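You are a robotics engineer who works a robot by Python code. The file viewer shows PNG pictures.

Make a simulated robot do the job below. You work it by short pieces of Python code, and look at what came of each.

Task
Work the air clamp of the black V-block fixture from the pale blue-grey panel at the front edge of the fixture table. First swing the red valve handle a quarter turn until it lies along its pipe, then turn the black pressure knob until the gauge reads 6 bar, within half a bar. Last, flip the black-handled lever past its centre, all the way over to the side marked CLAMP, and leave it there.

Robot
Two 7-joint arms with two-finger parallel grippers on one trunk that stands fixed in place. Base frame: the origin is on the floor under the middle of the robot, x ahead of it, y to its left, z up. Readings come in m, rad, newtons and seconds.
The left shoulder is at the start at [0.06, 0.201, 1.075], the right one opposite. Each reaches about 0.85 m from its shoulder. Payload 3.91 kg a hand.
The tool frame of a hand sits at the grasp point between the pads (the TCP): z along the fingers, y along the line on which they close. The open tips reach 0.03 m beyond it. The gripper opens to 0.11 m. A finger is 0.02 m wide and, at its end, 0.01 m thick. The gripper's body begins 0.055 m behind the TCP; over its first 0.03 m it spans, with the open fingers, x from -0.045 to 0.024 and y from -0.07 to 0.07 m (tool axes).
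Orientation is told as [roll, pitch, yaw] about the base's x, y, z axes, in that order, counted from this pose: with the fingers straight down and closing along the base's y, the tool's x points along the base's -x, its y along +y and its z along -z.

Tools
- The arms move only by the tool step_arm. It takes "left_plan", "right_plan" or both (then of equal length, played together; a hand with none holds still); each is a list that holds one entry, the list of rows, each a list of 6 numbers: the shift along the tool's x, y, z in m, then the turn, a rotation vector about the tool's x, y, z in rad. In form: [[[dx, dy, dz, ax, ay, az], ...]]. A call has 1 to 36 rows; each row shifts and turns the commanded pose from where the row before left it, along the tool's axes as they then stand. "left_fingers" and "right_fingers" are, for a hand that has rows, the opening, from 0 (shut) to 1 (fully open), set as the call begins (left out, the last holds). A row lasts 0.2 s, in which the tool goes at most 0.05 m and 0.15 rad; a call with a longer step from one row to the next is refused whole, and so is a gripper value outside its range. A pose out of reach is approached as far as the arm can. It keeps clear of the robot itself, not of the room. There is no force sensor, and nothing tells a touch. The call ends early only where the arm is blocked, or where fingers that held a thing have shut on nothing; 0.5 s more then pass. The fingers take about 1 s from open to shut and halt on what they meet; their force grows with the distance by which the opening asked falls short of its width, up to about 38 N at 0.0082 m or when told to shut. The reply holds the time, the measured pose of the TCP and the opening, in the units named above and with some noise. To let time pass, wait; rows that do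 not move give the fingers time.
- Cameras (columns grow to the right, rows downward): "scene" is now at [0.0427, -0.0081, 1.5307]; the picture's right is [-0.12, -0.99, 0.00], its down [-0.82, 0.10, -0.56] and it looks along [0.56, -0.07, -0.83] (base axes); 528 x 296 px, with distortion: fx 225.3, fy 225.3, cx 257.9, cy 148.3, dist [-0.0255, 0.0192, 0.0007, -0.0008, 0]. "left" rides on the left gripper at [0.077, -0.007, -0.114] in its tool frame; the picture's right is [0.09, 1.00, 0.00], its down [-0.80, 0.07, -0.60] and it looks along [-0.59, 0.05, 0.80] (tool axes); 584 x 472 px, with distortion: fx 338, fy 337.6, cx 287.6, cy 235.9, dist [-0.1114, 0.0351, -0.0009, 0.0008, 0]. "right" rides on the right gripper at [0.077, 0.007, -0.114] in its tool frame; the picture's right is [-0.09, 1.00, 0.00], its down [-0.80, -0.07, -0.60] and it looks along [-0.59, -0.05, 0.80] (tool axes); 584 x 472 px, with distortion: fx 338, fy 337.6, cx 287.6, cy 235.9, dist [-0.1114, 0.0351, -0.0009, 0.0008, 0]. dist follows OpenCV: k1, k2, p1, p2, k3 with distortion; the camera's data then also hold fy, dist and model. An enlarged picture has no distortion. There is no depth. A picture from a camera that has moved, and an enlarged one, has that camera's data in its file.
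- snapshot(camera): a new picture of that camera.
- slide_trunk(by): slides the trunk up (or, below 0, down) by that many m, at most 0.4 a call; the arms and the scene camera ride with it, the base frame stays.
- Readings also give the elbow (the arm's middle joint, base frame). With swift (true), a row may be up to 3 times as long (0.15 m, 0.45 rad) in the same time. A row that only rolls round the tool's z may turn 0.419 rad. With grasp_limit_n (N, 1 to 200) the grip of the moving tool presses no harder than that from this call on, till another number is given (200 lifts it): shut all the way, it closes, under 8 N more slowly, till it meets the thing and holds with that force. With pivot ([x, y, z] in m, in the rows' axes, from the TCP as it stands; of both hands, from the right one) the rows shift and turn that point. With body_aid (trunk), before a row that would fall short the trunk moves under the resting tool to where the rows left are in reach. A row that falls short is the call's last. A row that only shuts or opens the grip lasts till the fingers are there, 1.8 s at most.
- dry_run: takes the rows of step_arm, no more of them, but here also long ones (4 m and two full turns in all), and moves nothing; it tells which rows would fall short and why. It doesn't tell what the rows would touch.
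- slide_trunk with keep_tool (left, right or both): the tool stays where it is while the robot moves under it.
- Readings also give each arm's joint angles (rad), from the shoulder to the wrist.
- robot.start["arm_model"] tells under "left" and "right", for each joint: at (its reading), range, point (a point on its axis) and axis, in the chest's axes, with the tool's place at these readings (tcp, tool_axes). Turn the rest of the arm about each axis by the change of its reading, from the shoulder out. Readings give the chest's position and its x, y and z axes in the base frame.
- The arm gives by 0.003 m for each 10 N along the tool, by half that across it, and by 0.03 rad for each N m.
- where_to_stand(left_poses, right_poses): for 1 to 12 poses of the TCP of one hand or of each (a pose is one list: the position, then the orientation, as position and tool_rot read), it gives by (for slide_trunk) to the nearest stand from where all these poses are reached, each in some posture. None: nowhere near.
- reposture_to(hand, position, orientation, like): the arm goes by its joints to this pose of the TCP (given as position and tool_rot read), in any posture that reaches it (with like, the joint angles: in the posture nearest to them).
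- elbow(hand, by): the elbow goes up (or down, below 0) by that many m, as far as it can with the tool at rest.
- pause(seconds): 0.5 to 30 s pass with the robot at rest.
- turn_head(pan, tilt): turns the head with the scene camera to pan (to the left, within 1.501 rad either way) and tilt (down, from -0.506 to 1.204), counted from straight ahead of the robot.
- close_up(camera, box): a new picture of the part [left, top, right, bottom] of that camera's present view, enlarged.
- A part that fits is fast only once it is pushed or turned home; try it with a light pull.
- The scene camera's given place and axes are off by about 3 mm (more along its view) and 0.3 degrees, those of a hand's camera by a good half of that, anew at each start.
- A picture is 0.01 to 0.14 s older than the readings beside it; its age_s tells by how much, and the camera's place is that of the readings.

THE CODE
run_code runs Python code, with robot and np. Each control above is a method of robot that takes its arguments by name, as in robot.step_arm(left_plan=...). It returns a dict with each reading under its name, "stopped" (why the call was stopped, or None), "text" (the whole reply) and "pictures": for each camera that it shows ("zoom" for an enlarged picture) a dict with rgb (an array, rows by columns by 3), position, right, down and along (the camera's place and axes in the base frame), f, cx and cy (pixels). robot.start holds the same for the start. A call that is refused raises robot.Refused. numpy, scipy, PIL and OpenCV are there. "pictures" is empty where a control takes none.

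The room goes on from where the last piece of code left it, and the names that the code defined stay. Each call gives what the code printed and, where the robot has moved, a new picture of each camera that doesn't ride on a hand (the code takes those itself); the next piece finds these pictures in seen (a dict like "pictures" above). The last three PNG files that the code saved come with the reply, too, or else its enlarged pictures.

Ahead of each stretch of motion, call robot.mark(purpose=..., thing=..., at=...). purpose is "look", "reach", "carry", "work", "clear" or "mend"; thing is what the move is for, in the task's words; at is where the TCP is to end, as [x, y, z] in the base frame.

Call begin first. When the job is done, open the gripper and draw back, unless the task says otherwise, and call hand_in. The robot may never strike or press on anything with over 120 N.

Request:
begin()

```text
The code runs in /workdir/runs/start0.
time: 0.0
left_position: [0.3714, 0.2471, 1.24]
left_tool_rot: [0.001, 0.001, 0.0]
left_opening: 0.1096
left_joint angles: [-0.237, 0.026, 0.024, 1.473, -0.342, 1.726, 0.223]
left_elbow: [0.0674, 0.3148, 1.3919]
right_position: [0.363, -0.1031, 1.2261]
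right_tool_rot: [0.002, 0.002, 0.002]
right_opening: 0.11
right_joint angles: [-0.84, 0.18, -0.269, 1.513, -0.246, 1.648, 0.576]
right_elbow: [0.1012, -0.2702, 1.4022]
trunk travel left (down, up): [-0.519, 0.071]
chest position: [0.0003, -0.0, 1.0791]
chest axes: [[1.0, 0.0004, -0.0012], [-0.0004, 1.0, -0.0003], [0.0012, 0.0003, 1.0]]
head pan, tilt: [-0.12, 0.97]
at 0 s; pictures: scene
```

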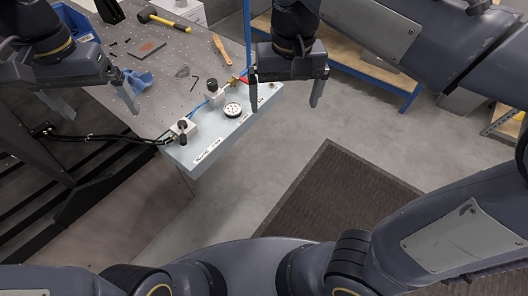

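```python
from PIL import Image
import cv2, json
print(robot.start.keys())
print(robot.start['arm_model'])
def save(p,name):
    Image.fromarray(np.asarray(p['rgb']).astype(np.uint8)).save(name)
def meta(p): return {k:v for k,v in p.items() if k!='rgb'}
S0=robot.start['pictures']['scene']; print(meta(S0))
z=robot.close_up(camera='scene',box=[150,50,300,190]); Z0=z['pictures']['zoom']; print(meta(Z0), Z0['rgb'].shape)
save(Z0,'z0.png')
L0=robot.snapshot(camera='left')['pictures']['left']; R0=robot.snapshot(camera='right')['pictures']['right']
save(L0,'l0.png'); save(R0,'r0.png'); print(meta(L0)); print(meta(R0))
```

```text
dict_keys(['stopped', 'text', 'time', 'left_position', 'left_tool_rot', 'left_opening', 'left_joint angles', 'left_elbow', 'right_position', 'right_tool_rot', 'right_opening', 'right_joint angles', 'right_elbow', 'trunk travel left (down, up)', 'chest position', 'chest axes', 'head pan, tilt', 'pictures', 'arm_model'])
{'left': {'at': [-0.23736, 0.02688, 0.02461, 1.47358, -0.34243, 1.72596, 0.2234], 'range': [[-2.25147, 2.25147], [-1.46608, 2.05949], [-2.56563, 2.56563], [0.03491, 2.6529], [-2.86234, 2.86234], [-2.00713, 2.00713], [-3.00197, 3.00197]], 'point': [[0.0589, 0.1459, -0.1559], [0.0588, 0.2011, -0.0047], [0.0613, 0.2352, 0.0908], [0.0672, 0.3148, 0.3135], [0.1634, 0.293, 0.3291], [0.3677, 0.2466, 0.3621], [0.3678, 0.2467, 0.2921]], 'axis': [[-0.0011, 0.3426, 0.9395], [0.2356, 0.9131, -0.3327], [-0.025, -0.3366, -0.9413], [0.2594, 0.9072, -0.3312], [-0.9633, 0.2186, -0.1557], [0.2212, 0.9752, 0.0005], [-0.0013, -0.0003, 1.0]], 'slides': [False, False, False, False, False, False, False], 'tcp': [0.368, 0.2467, 0.1571], 'tool_axes': [[-1.0, -0.0004, -0.0013], [-0.0004, 1.0, 0.0003], [0.0013, 0.0003, -1.0]]}, 'right': {'at': [-0.84003, 0.17942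, -0.26843, 1.51233, -0.24609, 1.64707, 0.57544], 'range': [[-2.25147, 2.25147], [-1.46608, 2.05949], [-2.56563, 2.56563], [0.03491, 2.6529], [-2.86234, 2.86234], [-2.00713, 2.00713], [-3.00197, 3.00197]], 'point': [[0.0589, -0.1465, -0.1559], [0.0588, -0.2017, -0.0048], [0.0707, -0.2233, 0.0936], [0.0987, -0.2737, 0.3231], [0.1821, -0.2194, 0.3308], [0.3595, -0.1042, 0.3473], [0.3596, -0.1042, 0.2773]], 'axis': [[0.0011, 0.3432, -0.9393], [-0.7449, 0.6269, 0.2282], [0.118, -0.2128, 0.97], [-0.5442, 0.8032, 0.2424], [0.8361, 0.543, 0.0776], [-0.5447, 0.8387, -0.0004], [0.0013, 0.0004, -1.0]], 'slides': [False, False, False, False, False, False, False], 'tcp': [0.3598, -0.1041, 0.1423], 'tool_axes': [[-1.0, -0.0005, -0.0013], [-0.0005, 1.0, 0.0004], [0.0013, 0.0004, -1.0]]}}
{'position': array([ 0.0427, -0.0081,  1.5307]), 'right': array([-1.200e-01, -9.928e-01,  4.000e-04]), 'down': array([-0.8201,  0.0989, -0.5636]), 'along': array([ 0.5595, -0.068 , -0.826 ]), 'f': 225.3, 'cx': 257.9, 'cy': 148.3, 'fy': 225.3, 'dist': array([-0.0255,  0.0192,  0.0007, -0.0008,  0.    ]), 'model': 'radial', 'age_s': 0.069}
{'position': array([ 0.0427, -0.0081,  1.5307]), 'right': array([-1.200e-01, -9.928e-01,  4.000e-04]), 'down': array([-0.8201,  0.0989, -0.5636]), 'along': array([ 0.5595, -0.068 , -0.826 ]), 'f': 473.5, 'cx': 333.5, 'cy': 208.1, 'age_s': 0.069} (296, 528, 3)
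{'position': array([0.2952, 0.2416, 1.3545]), 'right': array([-0.0884,  0.9961, -0.    ]), 'down': array([0.8016, 0.0711, 0.5936]), 'along': array([ 0.5912,  0.0525, -0.8048]), 'f': 338.0, 'cx': 287.6, 'cy': 235.9, 'fy': 337.6, 'dist': array([-0.1114,  0.0351, -0.0009,  0.0008,  0.    ]), 'model': 'radial', 'age_s': 0.1}
{'position': array([ 0.2875, -0.0965,  1.3394]), 'right': array([ 0.0856,  0.9963, -0.0018]), 'down': array([ 0.8018, -0.0678,  0.5937]), 'along': array([ 0.5914, -0.0522, -0.8047]), 'f': 338.0, 'cx': 287.6, 'cy': 235.9, 'fy': 337.6, 'dist': array([-0.1114,  0.0351, -0.0009,  0.0008,  0.    ]), 'model': 'radial', 'age_s': 0.082}
at 0 s; pictures: z0.png, l0.png, r0.png
```

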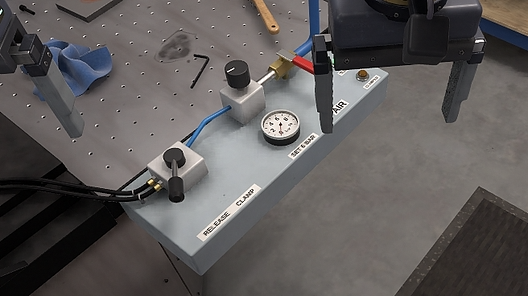

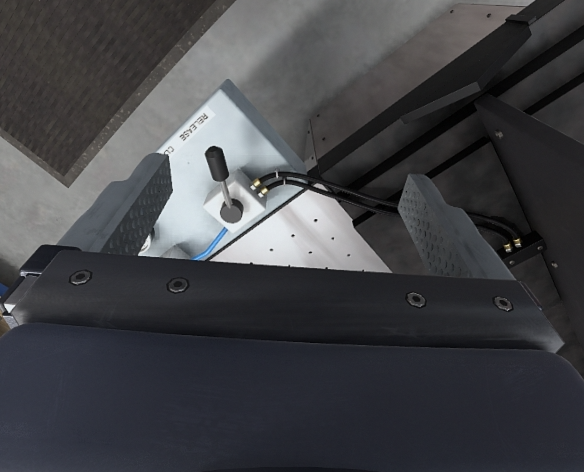

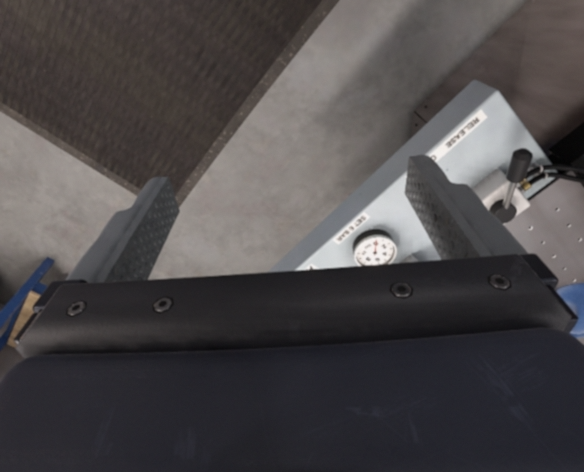

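```python
def zoom(cam,box,name=None,scale=2):
    p=robot.close_up(camera=cam,box=list(box))['pictures']['zoom']
    if name:
        im=Image.fromarray(np.asarray(p['rgb']).astype(np.uint8))
        im.resize((im.width*scale,im.height*scale),Image.LANCZOS).save(name)
    return p
Z1=zoom('scene',[155,110,215,150],'z1.png'); print(meta(Z1))
Z2=zoom('scene',[198,65,278,120],'z2.png'); print(meta(Z2))
Z3=zoom('left',[170,120,290,240],'z3.png'); print(meta(Z3),Z3['rgb'].shape)
```

```text
{'position': array([ 0.0427, -0.0081,  1.5307]), 'right': array([-1.200e-01, -9.928e-01,  4.000e-04]), 'down': array([-0.8201,  0.0989, -0.5636]), 'along': array([ 0.5595, -0.068 , -0.826 ]), 'f': 1660.2, 'cx': 802.8, 'cy': 283.9, 'age_s': 0.069}
{'position': array([ 0.0427, -0.0081,  1.5307]), 'right': array([-1.200e-01, -9.928e-01,  4.000e-04]), 'down': array([-0.8201,  0.0989, -0.5636]), 'along': array([ 0.5595, -0.068 , -0.826 ]), 'f': 1204.7, 'cx': 370.7, 'cy': 447.5, 'age_s': 0.069}
{'position': array([0.2952, 0.2416, 1.3545]), 'right': array([-0.0884,  0.9961, -0.    ]), 'down': array([0.8016, 0.0711, 0.5936]), 'along': array([ 0.5912,  0.0525, -0.8048]), 'f': 1302.5, 'cx': 520.0, 'cy': 458.6, 'age_s': 0.1} (475, 584, 3)
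at 0 s; pictures: z1.png, z2.png, z3.png
```

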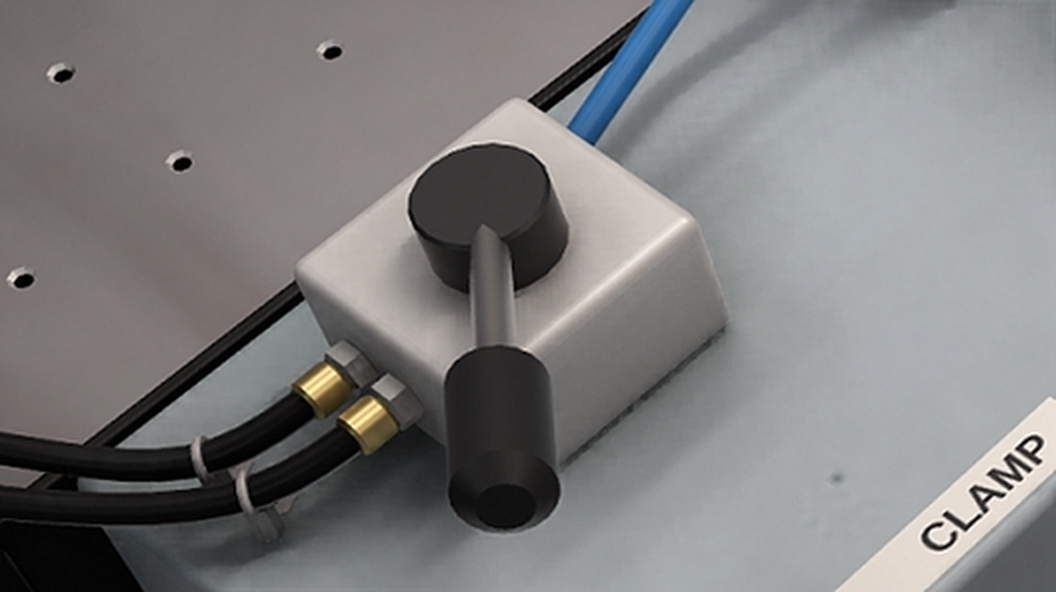

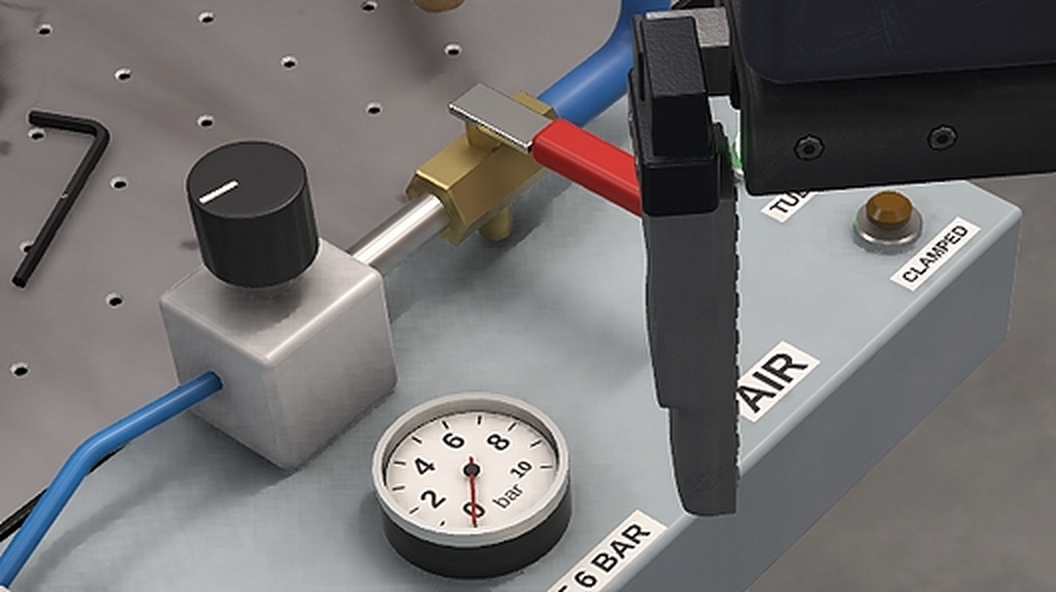

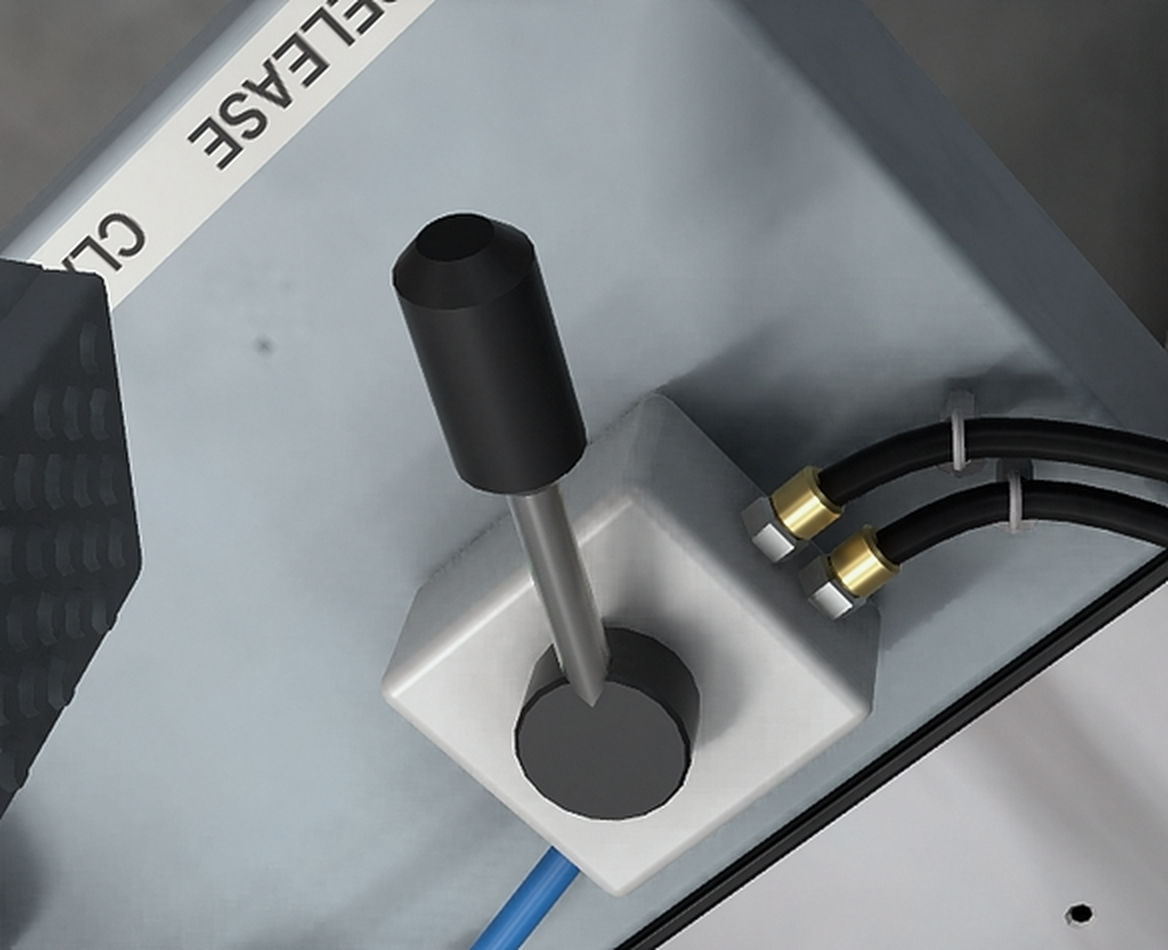

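```python
Z4=zoom('right',[460,135,560,235],'z4.png'); print(meta(Z4))
Z5=zoom('right',[315,195,415,285],'z5.png'); print(meta(Z5))
Z6=zoom('scene',[160,100,260,185],'z6.png'); print(meta(Z6))
```

```text
{'position': array([ 0.2875, -0.0965,  1.3394]), 'right': array([ 0.0856,  0.9963, -0.0018]), 'down': array([ 0.8018, -0.0678,  0.5937]), 'along': array([ 0.5914, -0.0522, -0.8047]), 'f': 1496.2, 'cx': -745.7, 'cy': 478.0, 'age_s': 0.082}
{'position': array([ 0.2875, -0.0965,  1.3394]), 'right': array([ 0.0856,  0.9963, -0.0018]), 'down': array([ 0.8018, -0.0678,  0.5937]), 'along': array([ 0.5914, -0.0522, -0.8047]), 'f': 1750.6, 'cx': -114.7, 'cy': 215.3, 'age_s': 0.082}
{'position': array([ 0.0427, -0.0081,  1.5307]), 'right': array([-1.200e-01, -9.928e-01,  4.000e-04]), 'down': array([-0.8201,  0.0989, -0.5636]), 'along': array([ 0.5595, -0.068 , -0.826 ]), 'f': 781.6, 'cx': 430.8, 'cy': 168.4, 'age_s': 0.069}
at 0 s; pictures: z4.png, z5.png, z6.png
```

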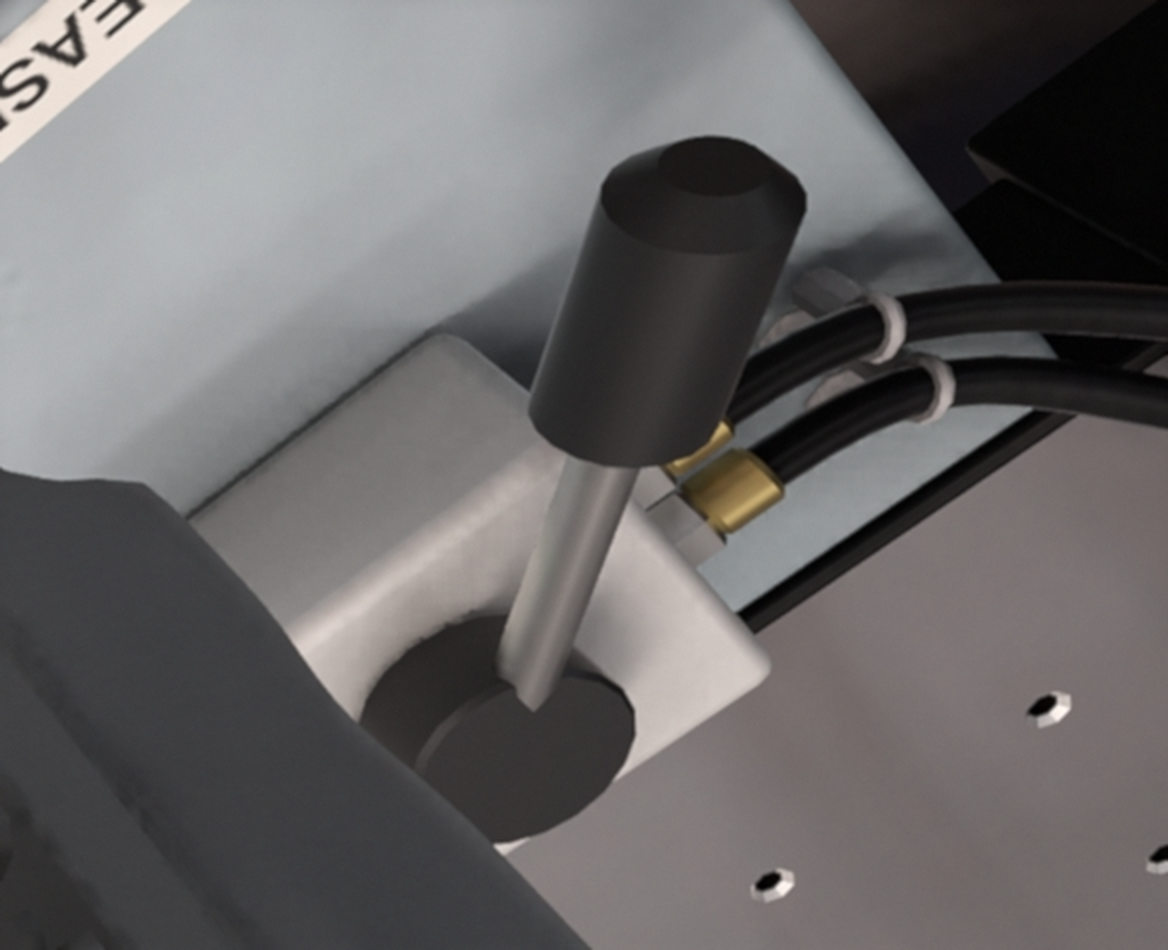

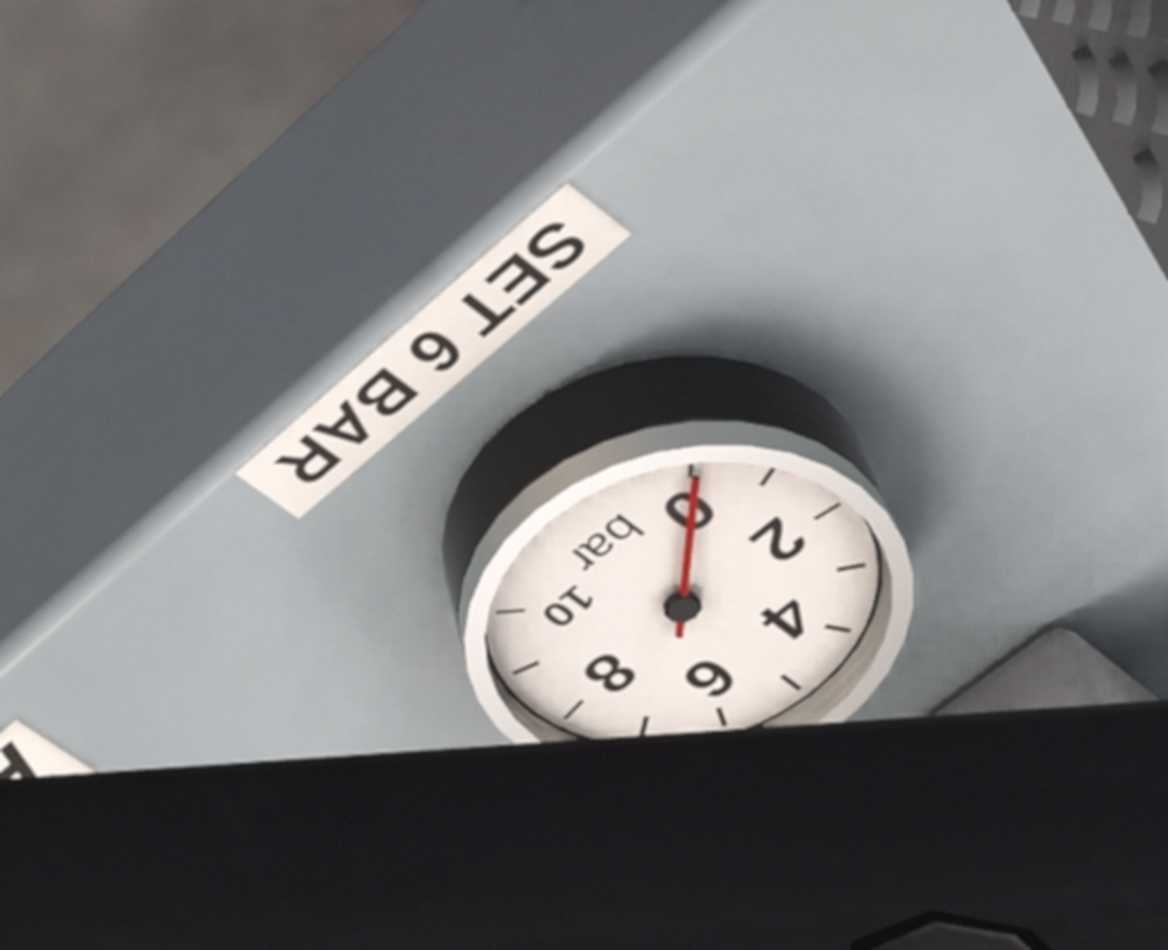

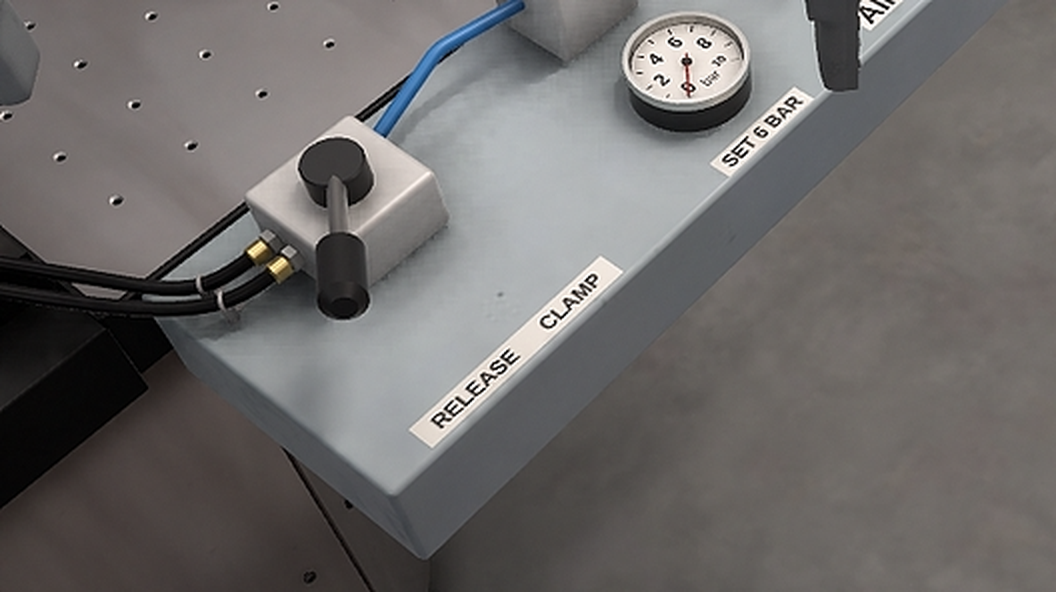

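```python
np.set_printoptions(precision=4,suppress=True)
def ray(p,u,v,s=2):
    u=(u+0.5)/s-0.5; v=(v+0.5)/s-0.5
    if 'dist' in p:
        K=np.array([[p['f'],0,p['cx']],[0,p.get('fy',p['f']),p['cy']],[0,0,1.]])
        x,y=cv2.undistortPoints(np.array([[[u,v]]],float),K,np.array(p['dist'],float))[0,0]
    else:
        x=(u-p['cx'])/p['f']; y=(v-p['cy'])/p['f']
    d=np.array(p['along'])+x*np.array(p['right'])+y*np.array(p['down'])
    return np.array(p['position'],float),d/np.linalg.norm(d)
def tri(*rs):
    A=np.zeros((3,3));b=np.zeros(3)
    for o,d in rs:
        M=np.eye(3)-np.outer(d,d);A+=M;b+=M@o
    X=np.linalg.solve(A,b)
    return X,np.array([np.linalg.norm(np.cross(X-o,d)) for o,d in rs])
def onz(r,z):
    o,d=r; return o+d*(z-o[2])/d[2]
def proj(p,X,s=2):
    X=np.array(X)-p['position']; c=np.array([X@p['right'],X@p['down'],X@p['along']])
    if 'dist' in p:
        K=np.array([[p['f'],0,p['cx']],[0,p.get('fy',p['f']),p['cy']],[0,0,1.]])
        uv=cv2.projectPoints(c[None],np.zeros(3),np.zeros(3),K,np.array(p['dist'],float))[0][0,0]
    else: uv=np.array([p['cx']+p['f']*c[0]/c[2],p['cy']+p['f']*c[1]/c[2]])
    return (uv+0.5)*s-0.5
print('hub top',tri(ray(Z1,481,196),ray(Z3,603,748),ray(Z4,527,757)))
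print('rod at hub',tri(ray(Z1,485,225),ray(Z3,593,706),ray(Z4,532,710)))
print('lever tip',tri(ray(Z1,505,505),ray(Z3,455,237),ray(Z4,711,165)))
print('gauge ctr',tri(ray(Z2,471,469),ray(Z5,682,607)))
print('set label c1',tri(ray(Z6,710,164),ray(Z5,631,234)))
print('set label c2',tri(ray(Z6,728,177),ray(Z5,568,183)))
print('set label c3',tri(ray(Z2,640,510),ray(Z5,299,518)))
print('set label c4',tri(ray(Z2,667,528),ray(Z5,236,472)))
print('spot',tri(ray(Z1,837,478),ray(Z3,264,346)))
print('hole',tri(ray(Z1,21,278),ray(Z3,1080,913),ray(Z4,1049,708)))
print('block corner',tri(ray(Z1,298,269),ray(Z3,868,715),ray(Z4,767,667)))
print('block corner',tri(ray(Z1,692,220),ray(Z3,387,693)))
print('block corner',tri(ray(Z1,517,99),ray(Z3,620,890)))
```

```text
hub top (array([0.5565, 0.1846, 0.9598]), array([0.0032, 0.002 , 0.0013]))
rod at hub (array([0.548 , 0.183 , 0.9596]), array([0.0031, 0.0021, 0.0012]))
lever tip (array([0.4541, 0.1664, 0.9796]), array([0.0033, 0.0021, 0.0018]))
gauge ctr (array([0.6375, 0.0129, 0.9269]), array([0.0018, 0.0018]))
set label c1 (array([0.5804, 0.0054, 0.9086]), array([0.0015, 0.0015]))
set label c2 (array([ 0.5728, -0.0034,  0.9057]), array([0.0018, 0.0018]))
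set label c3 (array([ 0.6257, -0.0438,  0.9128]), array([0.0011, 0.0011]))
set label c4 (array([ 0.6189, -0.0528,  0.9093]), array([0.0015, 0.0015]))
spot (array([0.5094, 0.1155, 0.9062]), array([0.0025, 0.0025]))
hole (array([0.5725, 0.2818, 0.9457]), array([0.0142, 0.0184, 0.0096]))
block corner (array([0.5572, 0.2313, 0.94  ]), array([0.0032, 0.0017, 0.0018]))
block corner (array([0.5604, 0.1422, 0.9419]), array([0.0026, 0.0026]))
block corner (array([0.6028, 0.1847, 0.9415]), array([0.0031, 0.0031]))
at 0 s; pictures: none, as the robot has not moved
```

```python
from scipy.optimize import least_squares
from scipy.spatial.transform import Rotation as Rot
# observations: name -> list of (cam, picture, u, v)
OBS={
'hub':[('s',Z1,481,196),('l',Z3,603,748),('r',Z4,527,757)],
'rod':[('s',Z1,485,225),('l',Z3,593,706),('r',Z4,532,710)],
'tip':[('s',Z1,505,505),('l',Z3,455,237),('r',Z4,711,165)],
'gauge':[('s',Z2,471,469),('r',Z5,682,607)],
'p_c1':[('s',Z6,710,164),('r',Z5,631,234)],
'p_c2':[('s',Z6,728,177),('r',Z5,568,183)],
'p_c3':[('s',Z2,640,510),('r',Z5,299,518)],
'p_c4':[('s',Z2,667,528),('r',Z5,236,472)],
'p_spot':[('s',Z1,837,478),('l',Z3,264,346)],
'b1':[('s',Z1,298,269),('l',Z3,868,715),('r',Z4,767,667)],
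'b2':[('s',Z1,692,220),('l',Z3,387,693)],
'b3':[('s',Z1,517,99),('l',Z3,620,890)],
}
CAL={'s':np.zeros(6),'l':np.zeros(6),'r':np.zeros(6)}
def fix(p,c,cal=None):
    e=(cal or CAL)[c]; M=np.array([p['right'],p['down'],p['along']]).T
    M2=M@Rot.from_rotvec(e[3:]).as_matrix(); q=dict(p)
    q['position']=np.array(p['position'])+M@e[:3]; q['right'],q['down'],q['along']=M2.T
    return q
def bundle(verbose=True):
    names=list(OBS); X0=[tri(*[ray(p,u,v) for c,p,u,v in OBS[n]])[0] for n in names]
    def un(x): return {'s':x[0:6],'l':x[6:12],'r':x[12:18]},x[18],x[19:].reshape(-1,3)
    def res(x):
        cal,zp,X=un(x); r=[]
        for c,k in (('s',1),('l',.6),('r',.6)):
            r+=list(cal[c]/(k*np.array([.002,.002,.004,.0035,.0035,.0035])))
        for n,P in zip(names,X):
            for c,p,u,v in OBS[n]:
                r+=list((proj(fix(p,c,cal),P)-[u,v])/2.5)
            if n.startswith('p_'): r.append((P[2]-zp)/0.0004)
        return np.array(r)
    s=least_squares(res,np.r_[np.zeros(18),0.907,np.ravel(X0)],x_scale=0.001)
    cal,zp,X=un(s.x); CAL.update(cal)
    if verbose:
        print('cost',s.cost,'zp',zp,cal)
        for n,P in zip(names,X): print(n,P,[np.round(proj(fix(p,c),P)-[u,v],1).tolist() for c,p,u,v in OBS[n]])
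    return zp,dict(zip(names,X))
zp,PT=bundle()
z2=fix(Z2,'s'); z6=fix(Z6,'s')
A=onz(ray(z6,430,448),zp); B=onz(ray(z2,982,229),zp); print('label line',A,B,np.degrees(np.arctan2(*(B-A)[1::-1])))
kb=onz(ray(z2,289,473),zp); print('knob block base corner',kb)
def above(r,P):
    o,d=r; t=((P-o)[:2]@d[:2])/(d[:2]@d[:2]); return o+t*d
kt=above(ray(z2,268,362),kb); print(kt)
for uv in [(160,298),(381,272)]: print(onz(ray(z2,*uv),kt[2]))
for z in (0.98,0.99,1.0,1.01): print('knob top',onz(ray(z2,246,180),z))
print('valve post base',onz(ray(z2,497,230),zp))
for z in (0.95,0.96,0.97,0.98): print('handle pivot',onz(ray(z2,481,108),z),onz(ray(z2,640,180),z))
Z7=zoom('scene',[222,62,262,92],'z7.png')
Z8=zoom('scene',[200,0,330,100],'z8.png')
```

```text
cost 7.071127140929622 zp 0.901932097922462 {'s': array([ 0.001 ,  0.0016, -0.0019, -0.0022, -0.0005, -0.0043]), 'l': array([-0.0003,  0.0005,  0.0008, -0.0007, -0.0007, -0.0005]), 'r': array([ 0.0006,  0.0001, -0.0001,  0.0004,  0.0001,  0.0016])}
hub [0.5558 0.185  0.9592] [[-1.5, -0.7], [-0.4, -0.3], [-0.6, -0.3]]
rod [0.5474 0.1833 0.959 ] [[-0.5, -1.0], [-0.1, 0.5], [-0.3, -1.1]]
tip [0.4538 0.1667 0.9783] [[2.9, 1.3], [0.6, 0.8], [1.1, 0.2]]
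gauge [0.6419 0.0144 0.9196] [[0.2, 0.4], [0.1, 0.2]]
p_c1 [0.5836 0.0066 0.9019] [[0.2, -0.6], [0.1, -0.2]]
p_c2 [ 0.5738 -0.0031  0.9019] [[1.9, -0.9], [0.5, -0.2]]
p_c3 [ 0.633  -0.0427  0.9019] [[-1.8, -0.8], [-0.8, -0.4]]
p_c4 [ 0.6231 -0.0523  0.9019] [[1.1, -0.4], [0.5, -0.1]]
p_spot [0.5102 0.1152 0.902 ] [[0.5, 0.5], [0.3, 0.3]]
b1 [0.5564 0.2317 0.9393] [[-1.2, -1.2], [0.1, -3.3], [-0.5, 1.9]]
b2 [0.5604 0.1423 0.9394] [[-0.1, 0.4], [-0.2, 0.3]]
b3 [0.6022 0.1851 0.9396] [[-0.6, 2.4], [-0.8, 1.9]]
label line [0.4258 0.1464 0.9019] [ 0.7651 -0.1892  0.9019] -44.687905030574555
knob block base corner [0.6649 0.0799 0.9019]
[0.665  0.079  0.9551]
[0.7011 0.116  0.9551]
[0.7057 0.0393 0.9551]
knob top [0.729  0.0821 0.98  ]
knob top [0.7166 0.0805 0.99  ]
knob top [0.7041 0.0788 1.    ]
knob top [0.6916 0.0772 1.01  ]
valve post base [ 0.7859 -0.0018  0.9019]
handle pivot [ 0.7977 -0.0004  0.95  ] [ 0.7502 -0.0558  0.95  ]
handle pivot [ 0.7846 -0.0005  0.96  ] [ 0.738 -0.055  0.96 ]
handle pivot [ 0.7716 -0.0007  0.97  ] [ 0.7258 -0.0542  0.97  ]
handle pivot [ 0.7586 -0.0008  0.98  ] [ 0.7136 -0.0534  0.98  ]
at 0 s; pictures: z7.png, z8.png
```

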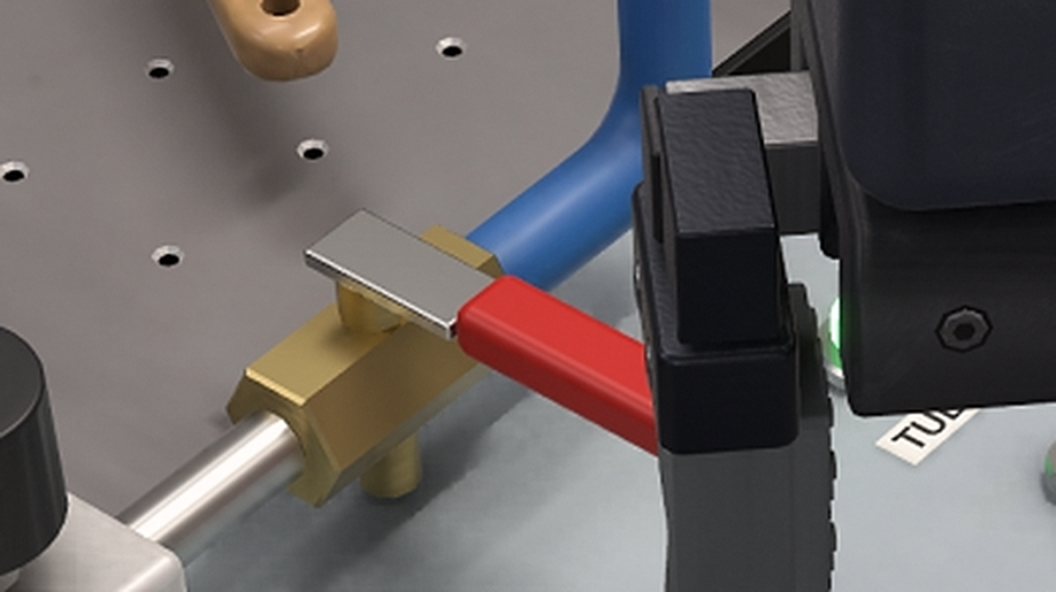

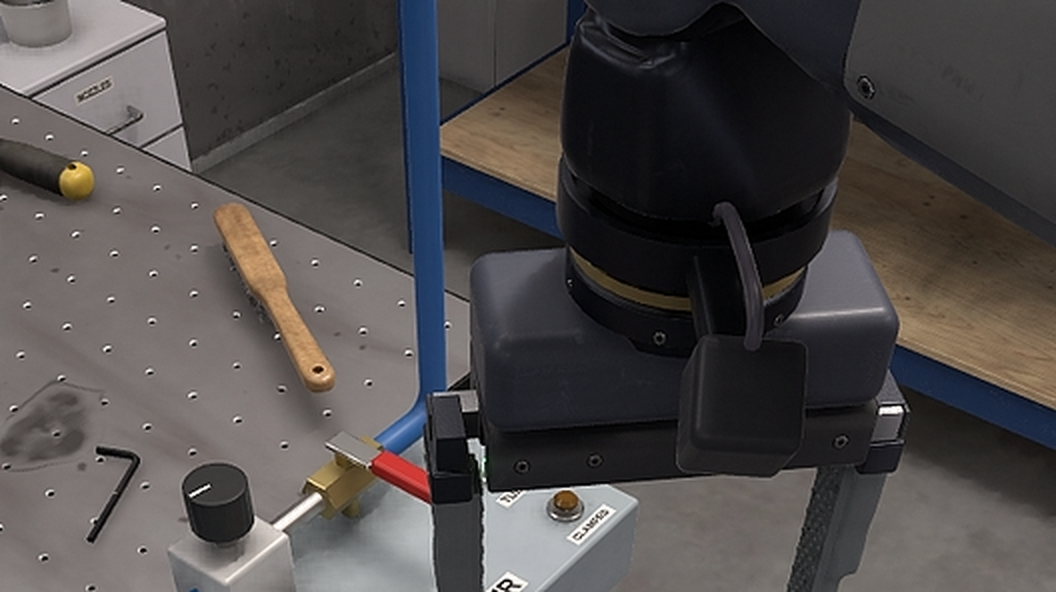

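```python
z7=fix(Z7,'s'); z8=fix(Z8,'s')
PV=np.array([0.785,-0.001,0.96]); KN=np.array([0.7035,0.078,1.0])
a=np.array([np.cos(np.radians(-44.7)),np.sin(np.radians(-44.7)),0]); n=np.array([-a[1],a[0],0])
def onplane(r,P,N):
    o,d=r; return o+d*((P-o)@N)/(d@N)
for nm,p,uv in [('steel pipe',z7,(210,480)),('blue',z7,(560,225)),('riser',z7,(665,40)),('riserL',z7,(619,40)),('riser hi',z8,(418,10))]:
    X=onplane(ray(p,*uv),PV,n); print(nm,X,(X-PV)@a)
for uv in [(305,252),(362,209),(450,328),(461,314),(510,277),(645,345)]:
    X=onz(ray(z7,*uv),0.96); print(uv,X,(X-PV)@a,(X-PV)@n)
for uv in [(188,184),(304,175),(237,185),(201,201)]:
    print(onz(ray(z2,*uv),1.0))
R00=np.diag([-1.,1,-1])
def rpy2R(r): return Rot.from_euler('xyz',r).as_matrix()@R00
def R2rpy(R): return Rot.from_matrix(R@R00.T).as_euler('xyz')
def ori(yaw,tilt,roll=0):
    return Rot.from_euler('z',yaw,degrees=True).as_matrix()@Rot.from_euler('y',-tilt,degrees=True).as_matrix()@R00@Rot.from_euler('z',roll,degrees=True).as_matrix()
print(ori(0,45))
for t in (0,5,10,15):
    print(t,robot.where_to_stand(left_poses=[[0.7035,0.078,0.995]+list(R2rpy(ori(-10,t)))])['text'])
for t in (35,45,50,55,60):
    print(t,robot.where_to_stand(right_poses=[[0.81,-0.065,0.97]+list(R2rpy(ori(10,t)))])['text'])
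```

```text
steel pipe [0.7493 0.0343 0.936 ] -0.05017003373938727
blue [ 0.8268 -0.0423  0.9318] 0.05873902935502709
riser [ 0.8527 -0.068   0.9567] 0.09519905278589638
riserL [ 0.8422 -0.0576  0.9649] 0.08043535224259313
riser hi [ 0.8512 -0.0665  1.195 ] 0.09306668440170467
(305, 252) [0.7871 0.011  0.96  ] -0.006956867622824279 0.010047893841828269
(362, 209) [ 0.7994 -0.0011  0.96  ] 0.010352179133732615 0.010048284038286096
(450, 328) [ 0.7604 -0.0164  0.96  ] -0.006647977128888789 -0.028309305351897424
(461, 314) [ 0.7644 -0.0189  0.96  ] -0.002058253606150887 -0.027231803633417307
(510, 277) [ 0.7747 -0.0295  0.96  ] 0.012667752438275674 -0.02749792114605204
(645, 345) [ 0.7508 -0.0545  0.96  ] 0.013330147890686844 -0.06203530529716981
[0.7042 0.098  1.    ]
[0.7044 0.0596 1.    ]
[0.7019 0.0818 1.    ]
[0.6951 0.0937 1.    ]
[[-0.7071  0.      0.7071]
 [ 0.      1.      0.    ]
 [-0.7071  0.     -0.7071]]
0 by: None
5 by: None
10 by: None
15 by: 0.0
35 by: None
45 by: None
50 by: 0.0
55 by: 0.0
60 by: 0.0
at 0 s; pictures: scene
```

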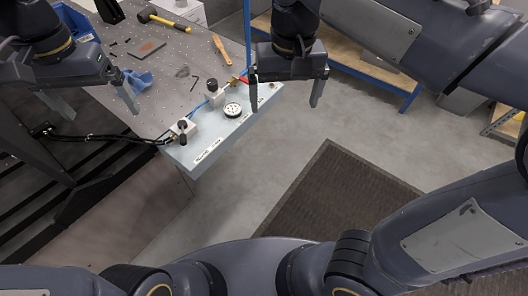

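```python
ST=dict(robot.start)
def pose(h): return np.array(ST[h+'_position'],float),rpy2R(ST[h+'_tool_rot'])
def rows_from(P0,R0_,poses):
    rows=[];p,R=P0,R0_
    for q,Q in poses:
        rows.append([float(x) for x in np.r_[R.T@(q-p),Rot.from_matrix(R.T@Q).as_rotvec()]]);p,R=q,Q
    return rows
def ease(N):
    t=np.arange(1,N+1)/N; return 0.5*t+0.5*(3*t**2-2*t**3)
def line(p0,Ra,p1,Rb,v=0.035,w=0.11,via=None,N=None):
    p1=np.array(p1,float); rv=Rot.from_matrix(Ra.T@Rb).as_rotvec()
    c=(p0+p1)/2 if via is None else np.array(via,float)
    L=np.linalg.norm(c-p0)+np.linalg.norm(p1-c)
    N=N or max(2,int(np.ceil(1.25*max(L/v,np.linalg.norm(rv)/w))))
    return [((1-s)**2*p0+2*s*(1-s)*c+s*s*p1,Ra@Rot.from_rotvec(rv*s).as_matrix()) for s in ease(N)]
def run(h,poses,fingers=None,start=None,**kw):
    global ST
    rows=rows_from(*(start or pose(h)),poses); args={h+'_plan':[rows]}
    if fingers is not None: args[h+'_fingers']=fingers
    r=robot.step_arm(**args,**kw); ST.update(r); p,R=pose(h)
    print(h,'t',r['time'],'stopped',r['stopped'],'pos',p,'err mm',np.round((p-poses[-1][0])*1000,1),'rot err deg',np.round(np.degrees(Rot.from_matrix(R@poses[-1][1].T).as_rotvec()),2),'open',r[h+'_opening'],'q',r[h+'_joint angles'],'chest',r['chest position'])
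    return r
def dry(h,poses,start=None):
    r=robot.dry_run(**{h+'_plan':[rows_from(*(start or pose(h)),poses)]}); print(r['text']); return r
def snap(cam,name=None,scale=2):
    p=robot.snapshot(camera=cam)['pictures'][cam]
    if name:
        im=Image.fromarray(np.asarray(p['rgb']).astype(np.uint8)); im.resize((im.width*scale,im.height*scale),Image.LANCZOS).save(name)
    return p
p0,Ra=pose('right')
W1=(np.array([0.57,-0.065,1.08]),ori(10,44))
path=line(p0,Ra,*W1)
print(len(path))
Rv=ori(12,55)
dry('right',path+[(np.array([0.69,-0.03,0.972]),Rv),(np.array([0.73,-0.062,0.972]),Rv),(np.array([0.77,-0.072,0.972]),Rv),(np.array([0.80,-0.065,0.972]),Rv)])
```

```text
10
every row is in reach
at 0 s; pictures: scene
```

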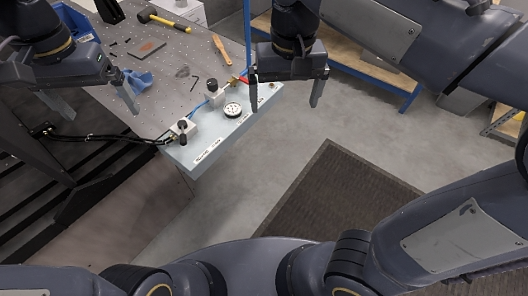

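```python
robot.mark(purpose='reach',thing='red valve handle',at=[0.57,-0.065,1.08])
r=run('right',path,fingers=0.0)
print(r['text'])
R1=snap('right','r1.png')
print(proj(R1,PV,1),proj(R1,KN,1))
```

```text
right t 3.1 stopped None pos [ 0.5697 -0.0658  1.079 ] err mm [-0.3 -0.8 -1. ] rot err deg [-0.35  0.11 -0.23] open 0.0 q [-0.754, 0.529, -0.471, 1.773, -0.696, 0.295, 0.719] chest [0.0007, 0.0002, 1.0791]
time: 3.1
left_position: [0.3716, 0.2469, 1.2397]
left_tool_rot: [0.001, 0.001, 0.0]
left_opening: 0.1096
left_joint angles: [-0.237, 0.026, 0.024, 1.475, -0.342, 1.726, 0.225]
left_elbow: [0.0674, 0.3148, 1.3919]
right_position: [0.5697, -0.0658, 1.079]
right_tool_rot: [-0.008, -0.765, 0.176]
right_opening: 0.0
right_joint angles: [-0.754, 0.529, -0.471, 1.773, -0.696, 0.295, 0.719]
right_elbow: [0.1831, -0.1923, 1.3887]
right joints allow a turn about the tool's z of: [3.84, -4.014]
trunk travel left (down, up): [-0.519, 0.071]
chest position: [0.0007, 0.0002, 1.0791]
chest axes: [[1.0, 0.0, -0.0015], [0.0, 1.0, -0.0005], [0.0015, 0.0005, 1.0]]
head pan, tilt: [-0.12, 0.97]
[318.9436 156.4815] [426.1642 162.2038]
at 3 s; pictures: scene, r1.png
```

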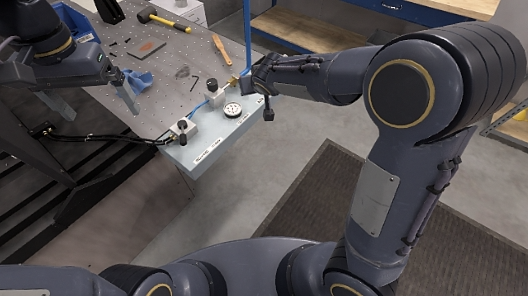

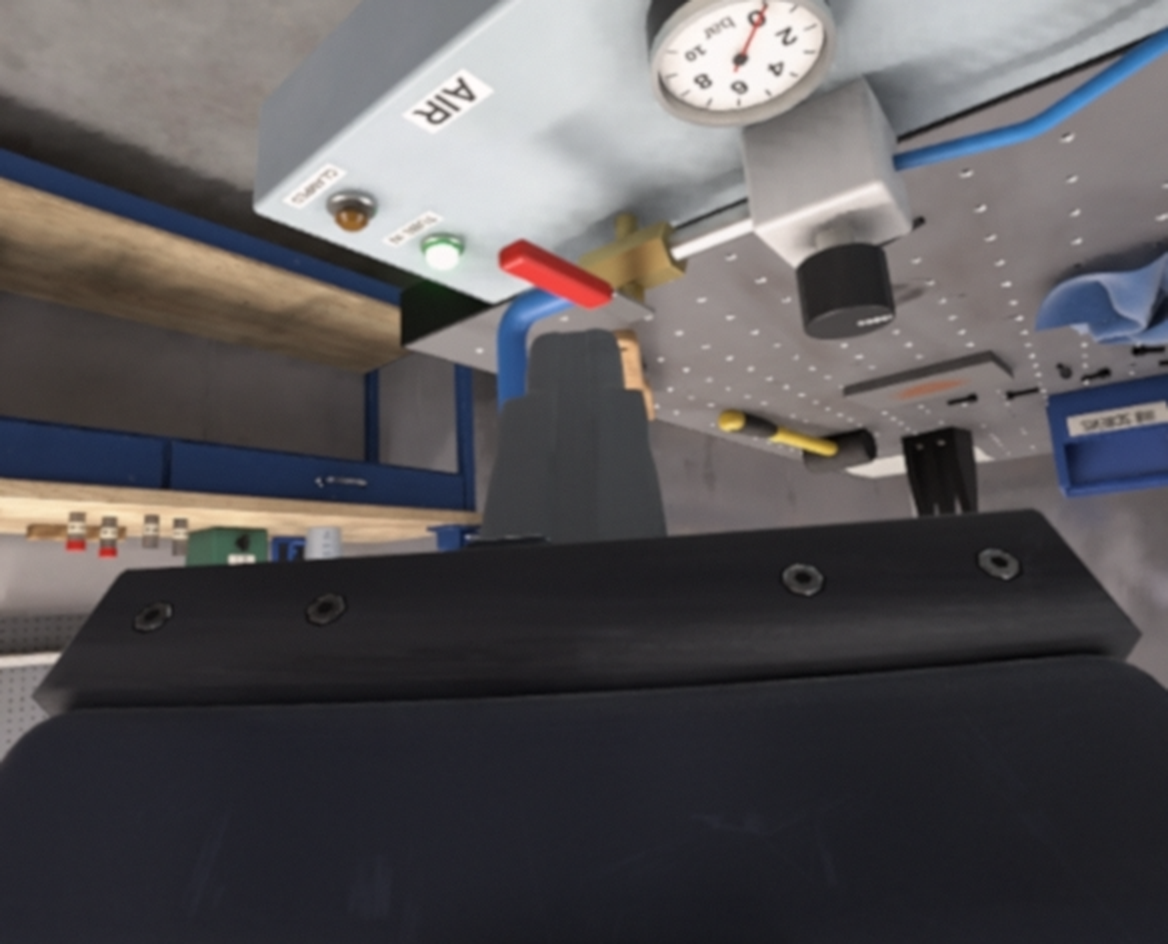

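```python
Y1=zoom('right',[240,90,350,180],'y1.png')
Y2=zoom('right',[350,30,480,180],'y2.png')
Y3=zoom('right',[120,20,260,145],'y3.png')
```

```text
at 3 s; pictures: y1.png, y2.png, y3.png
```

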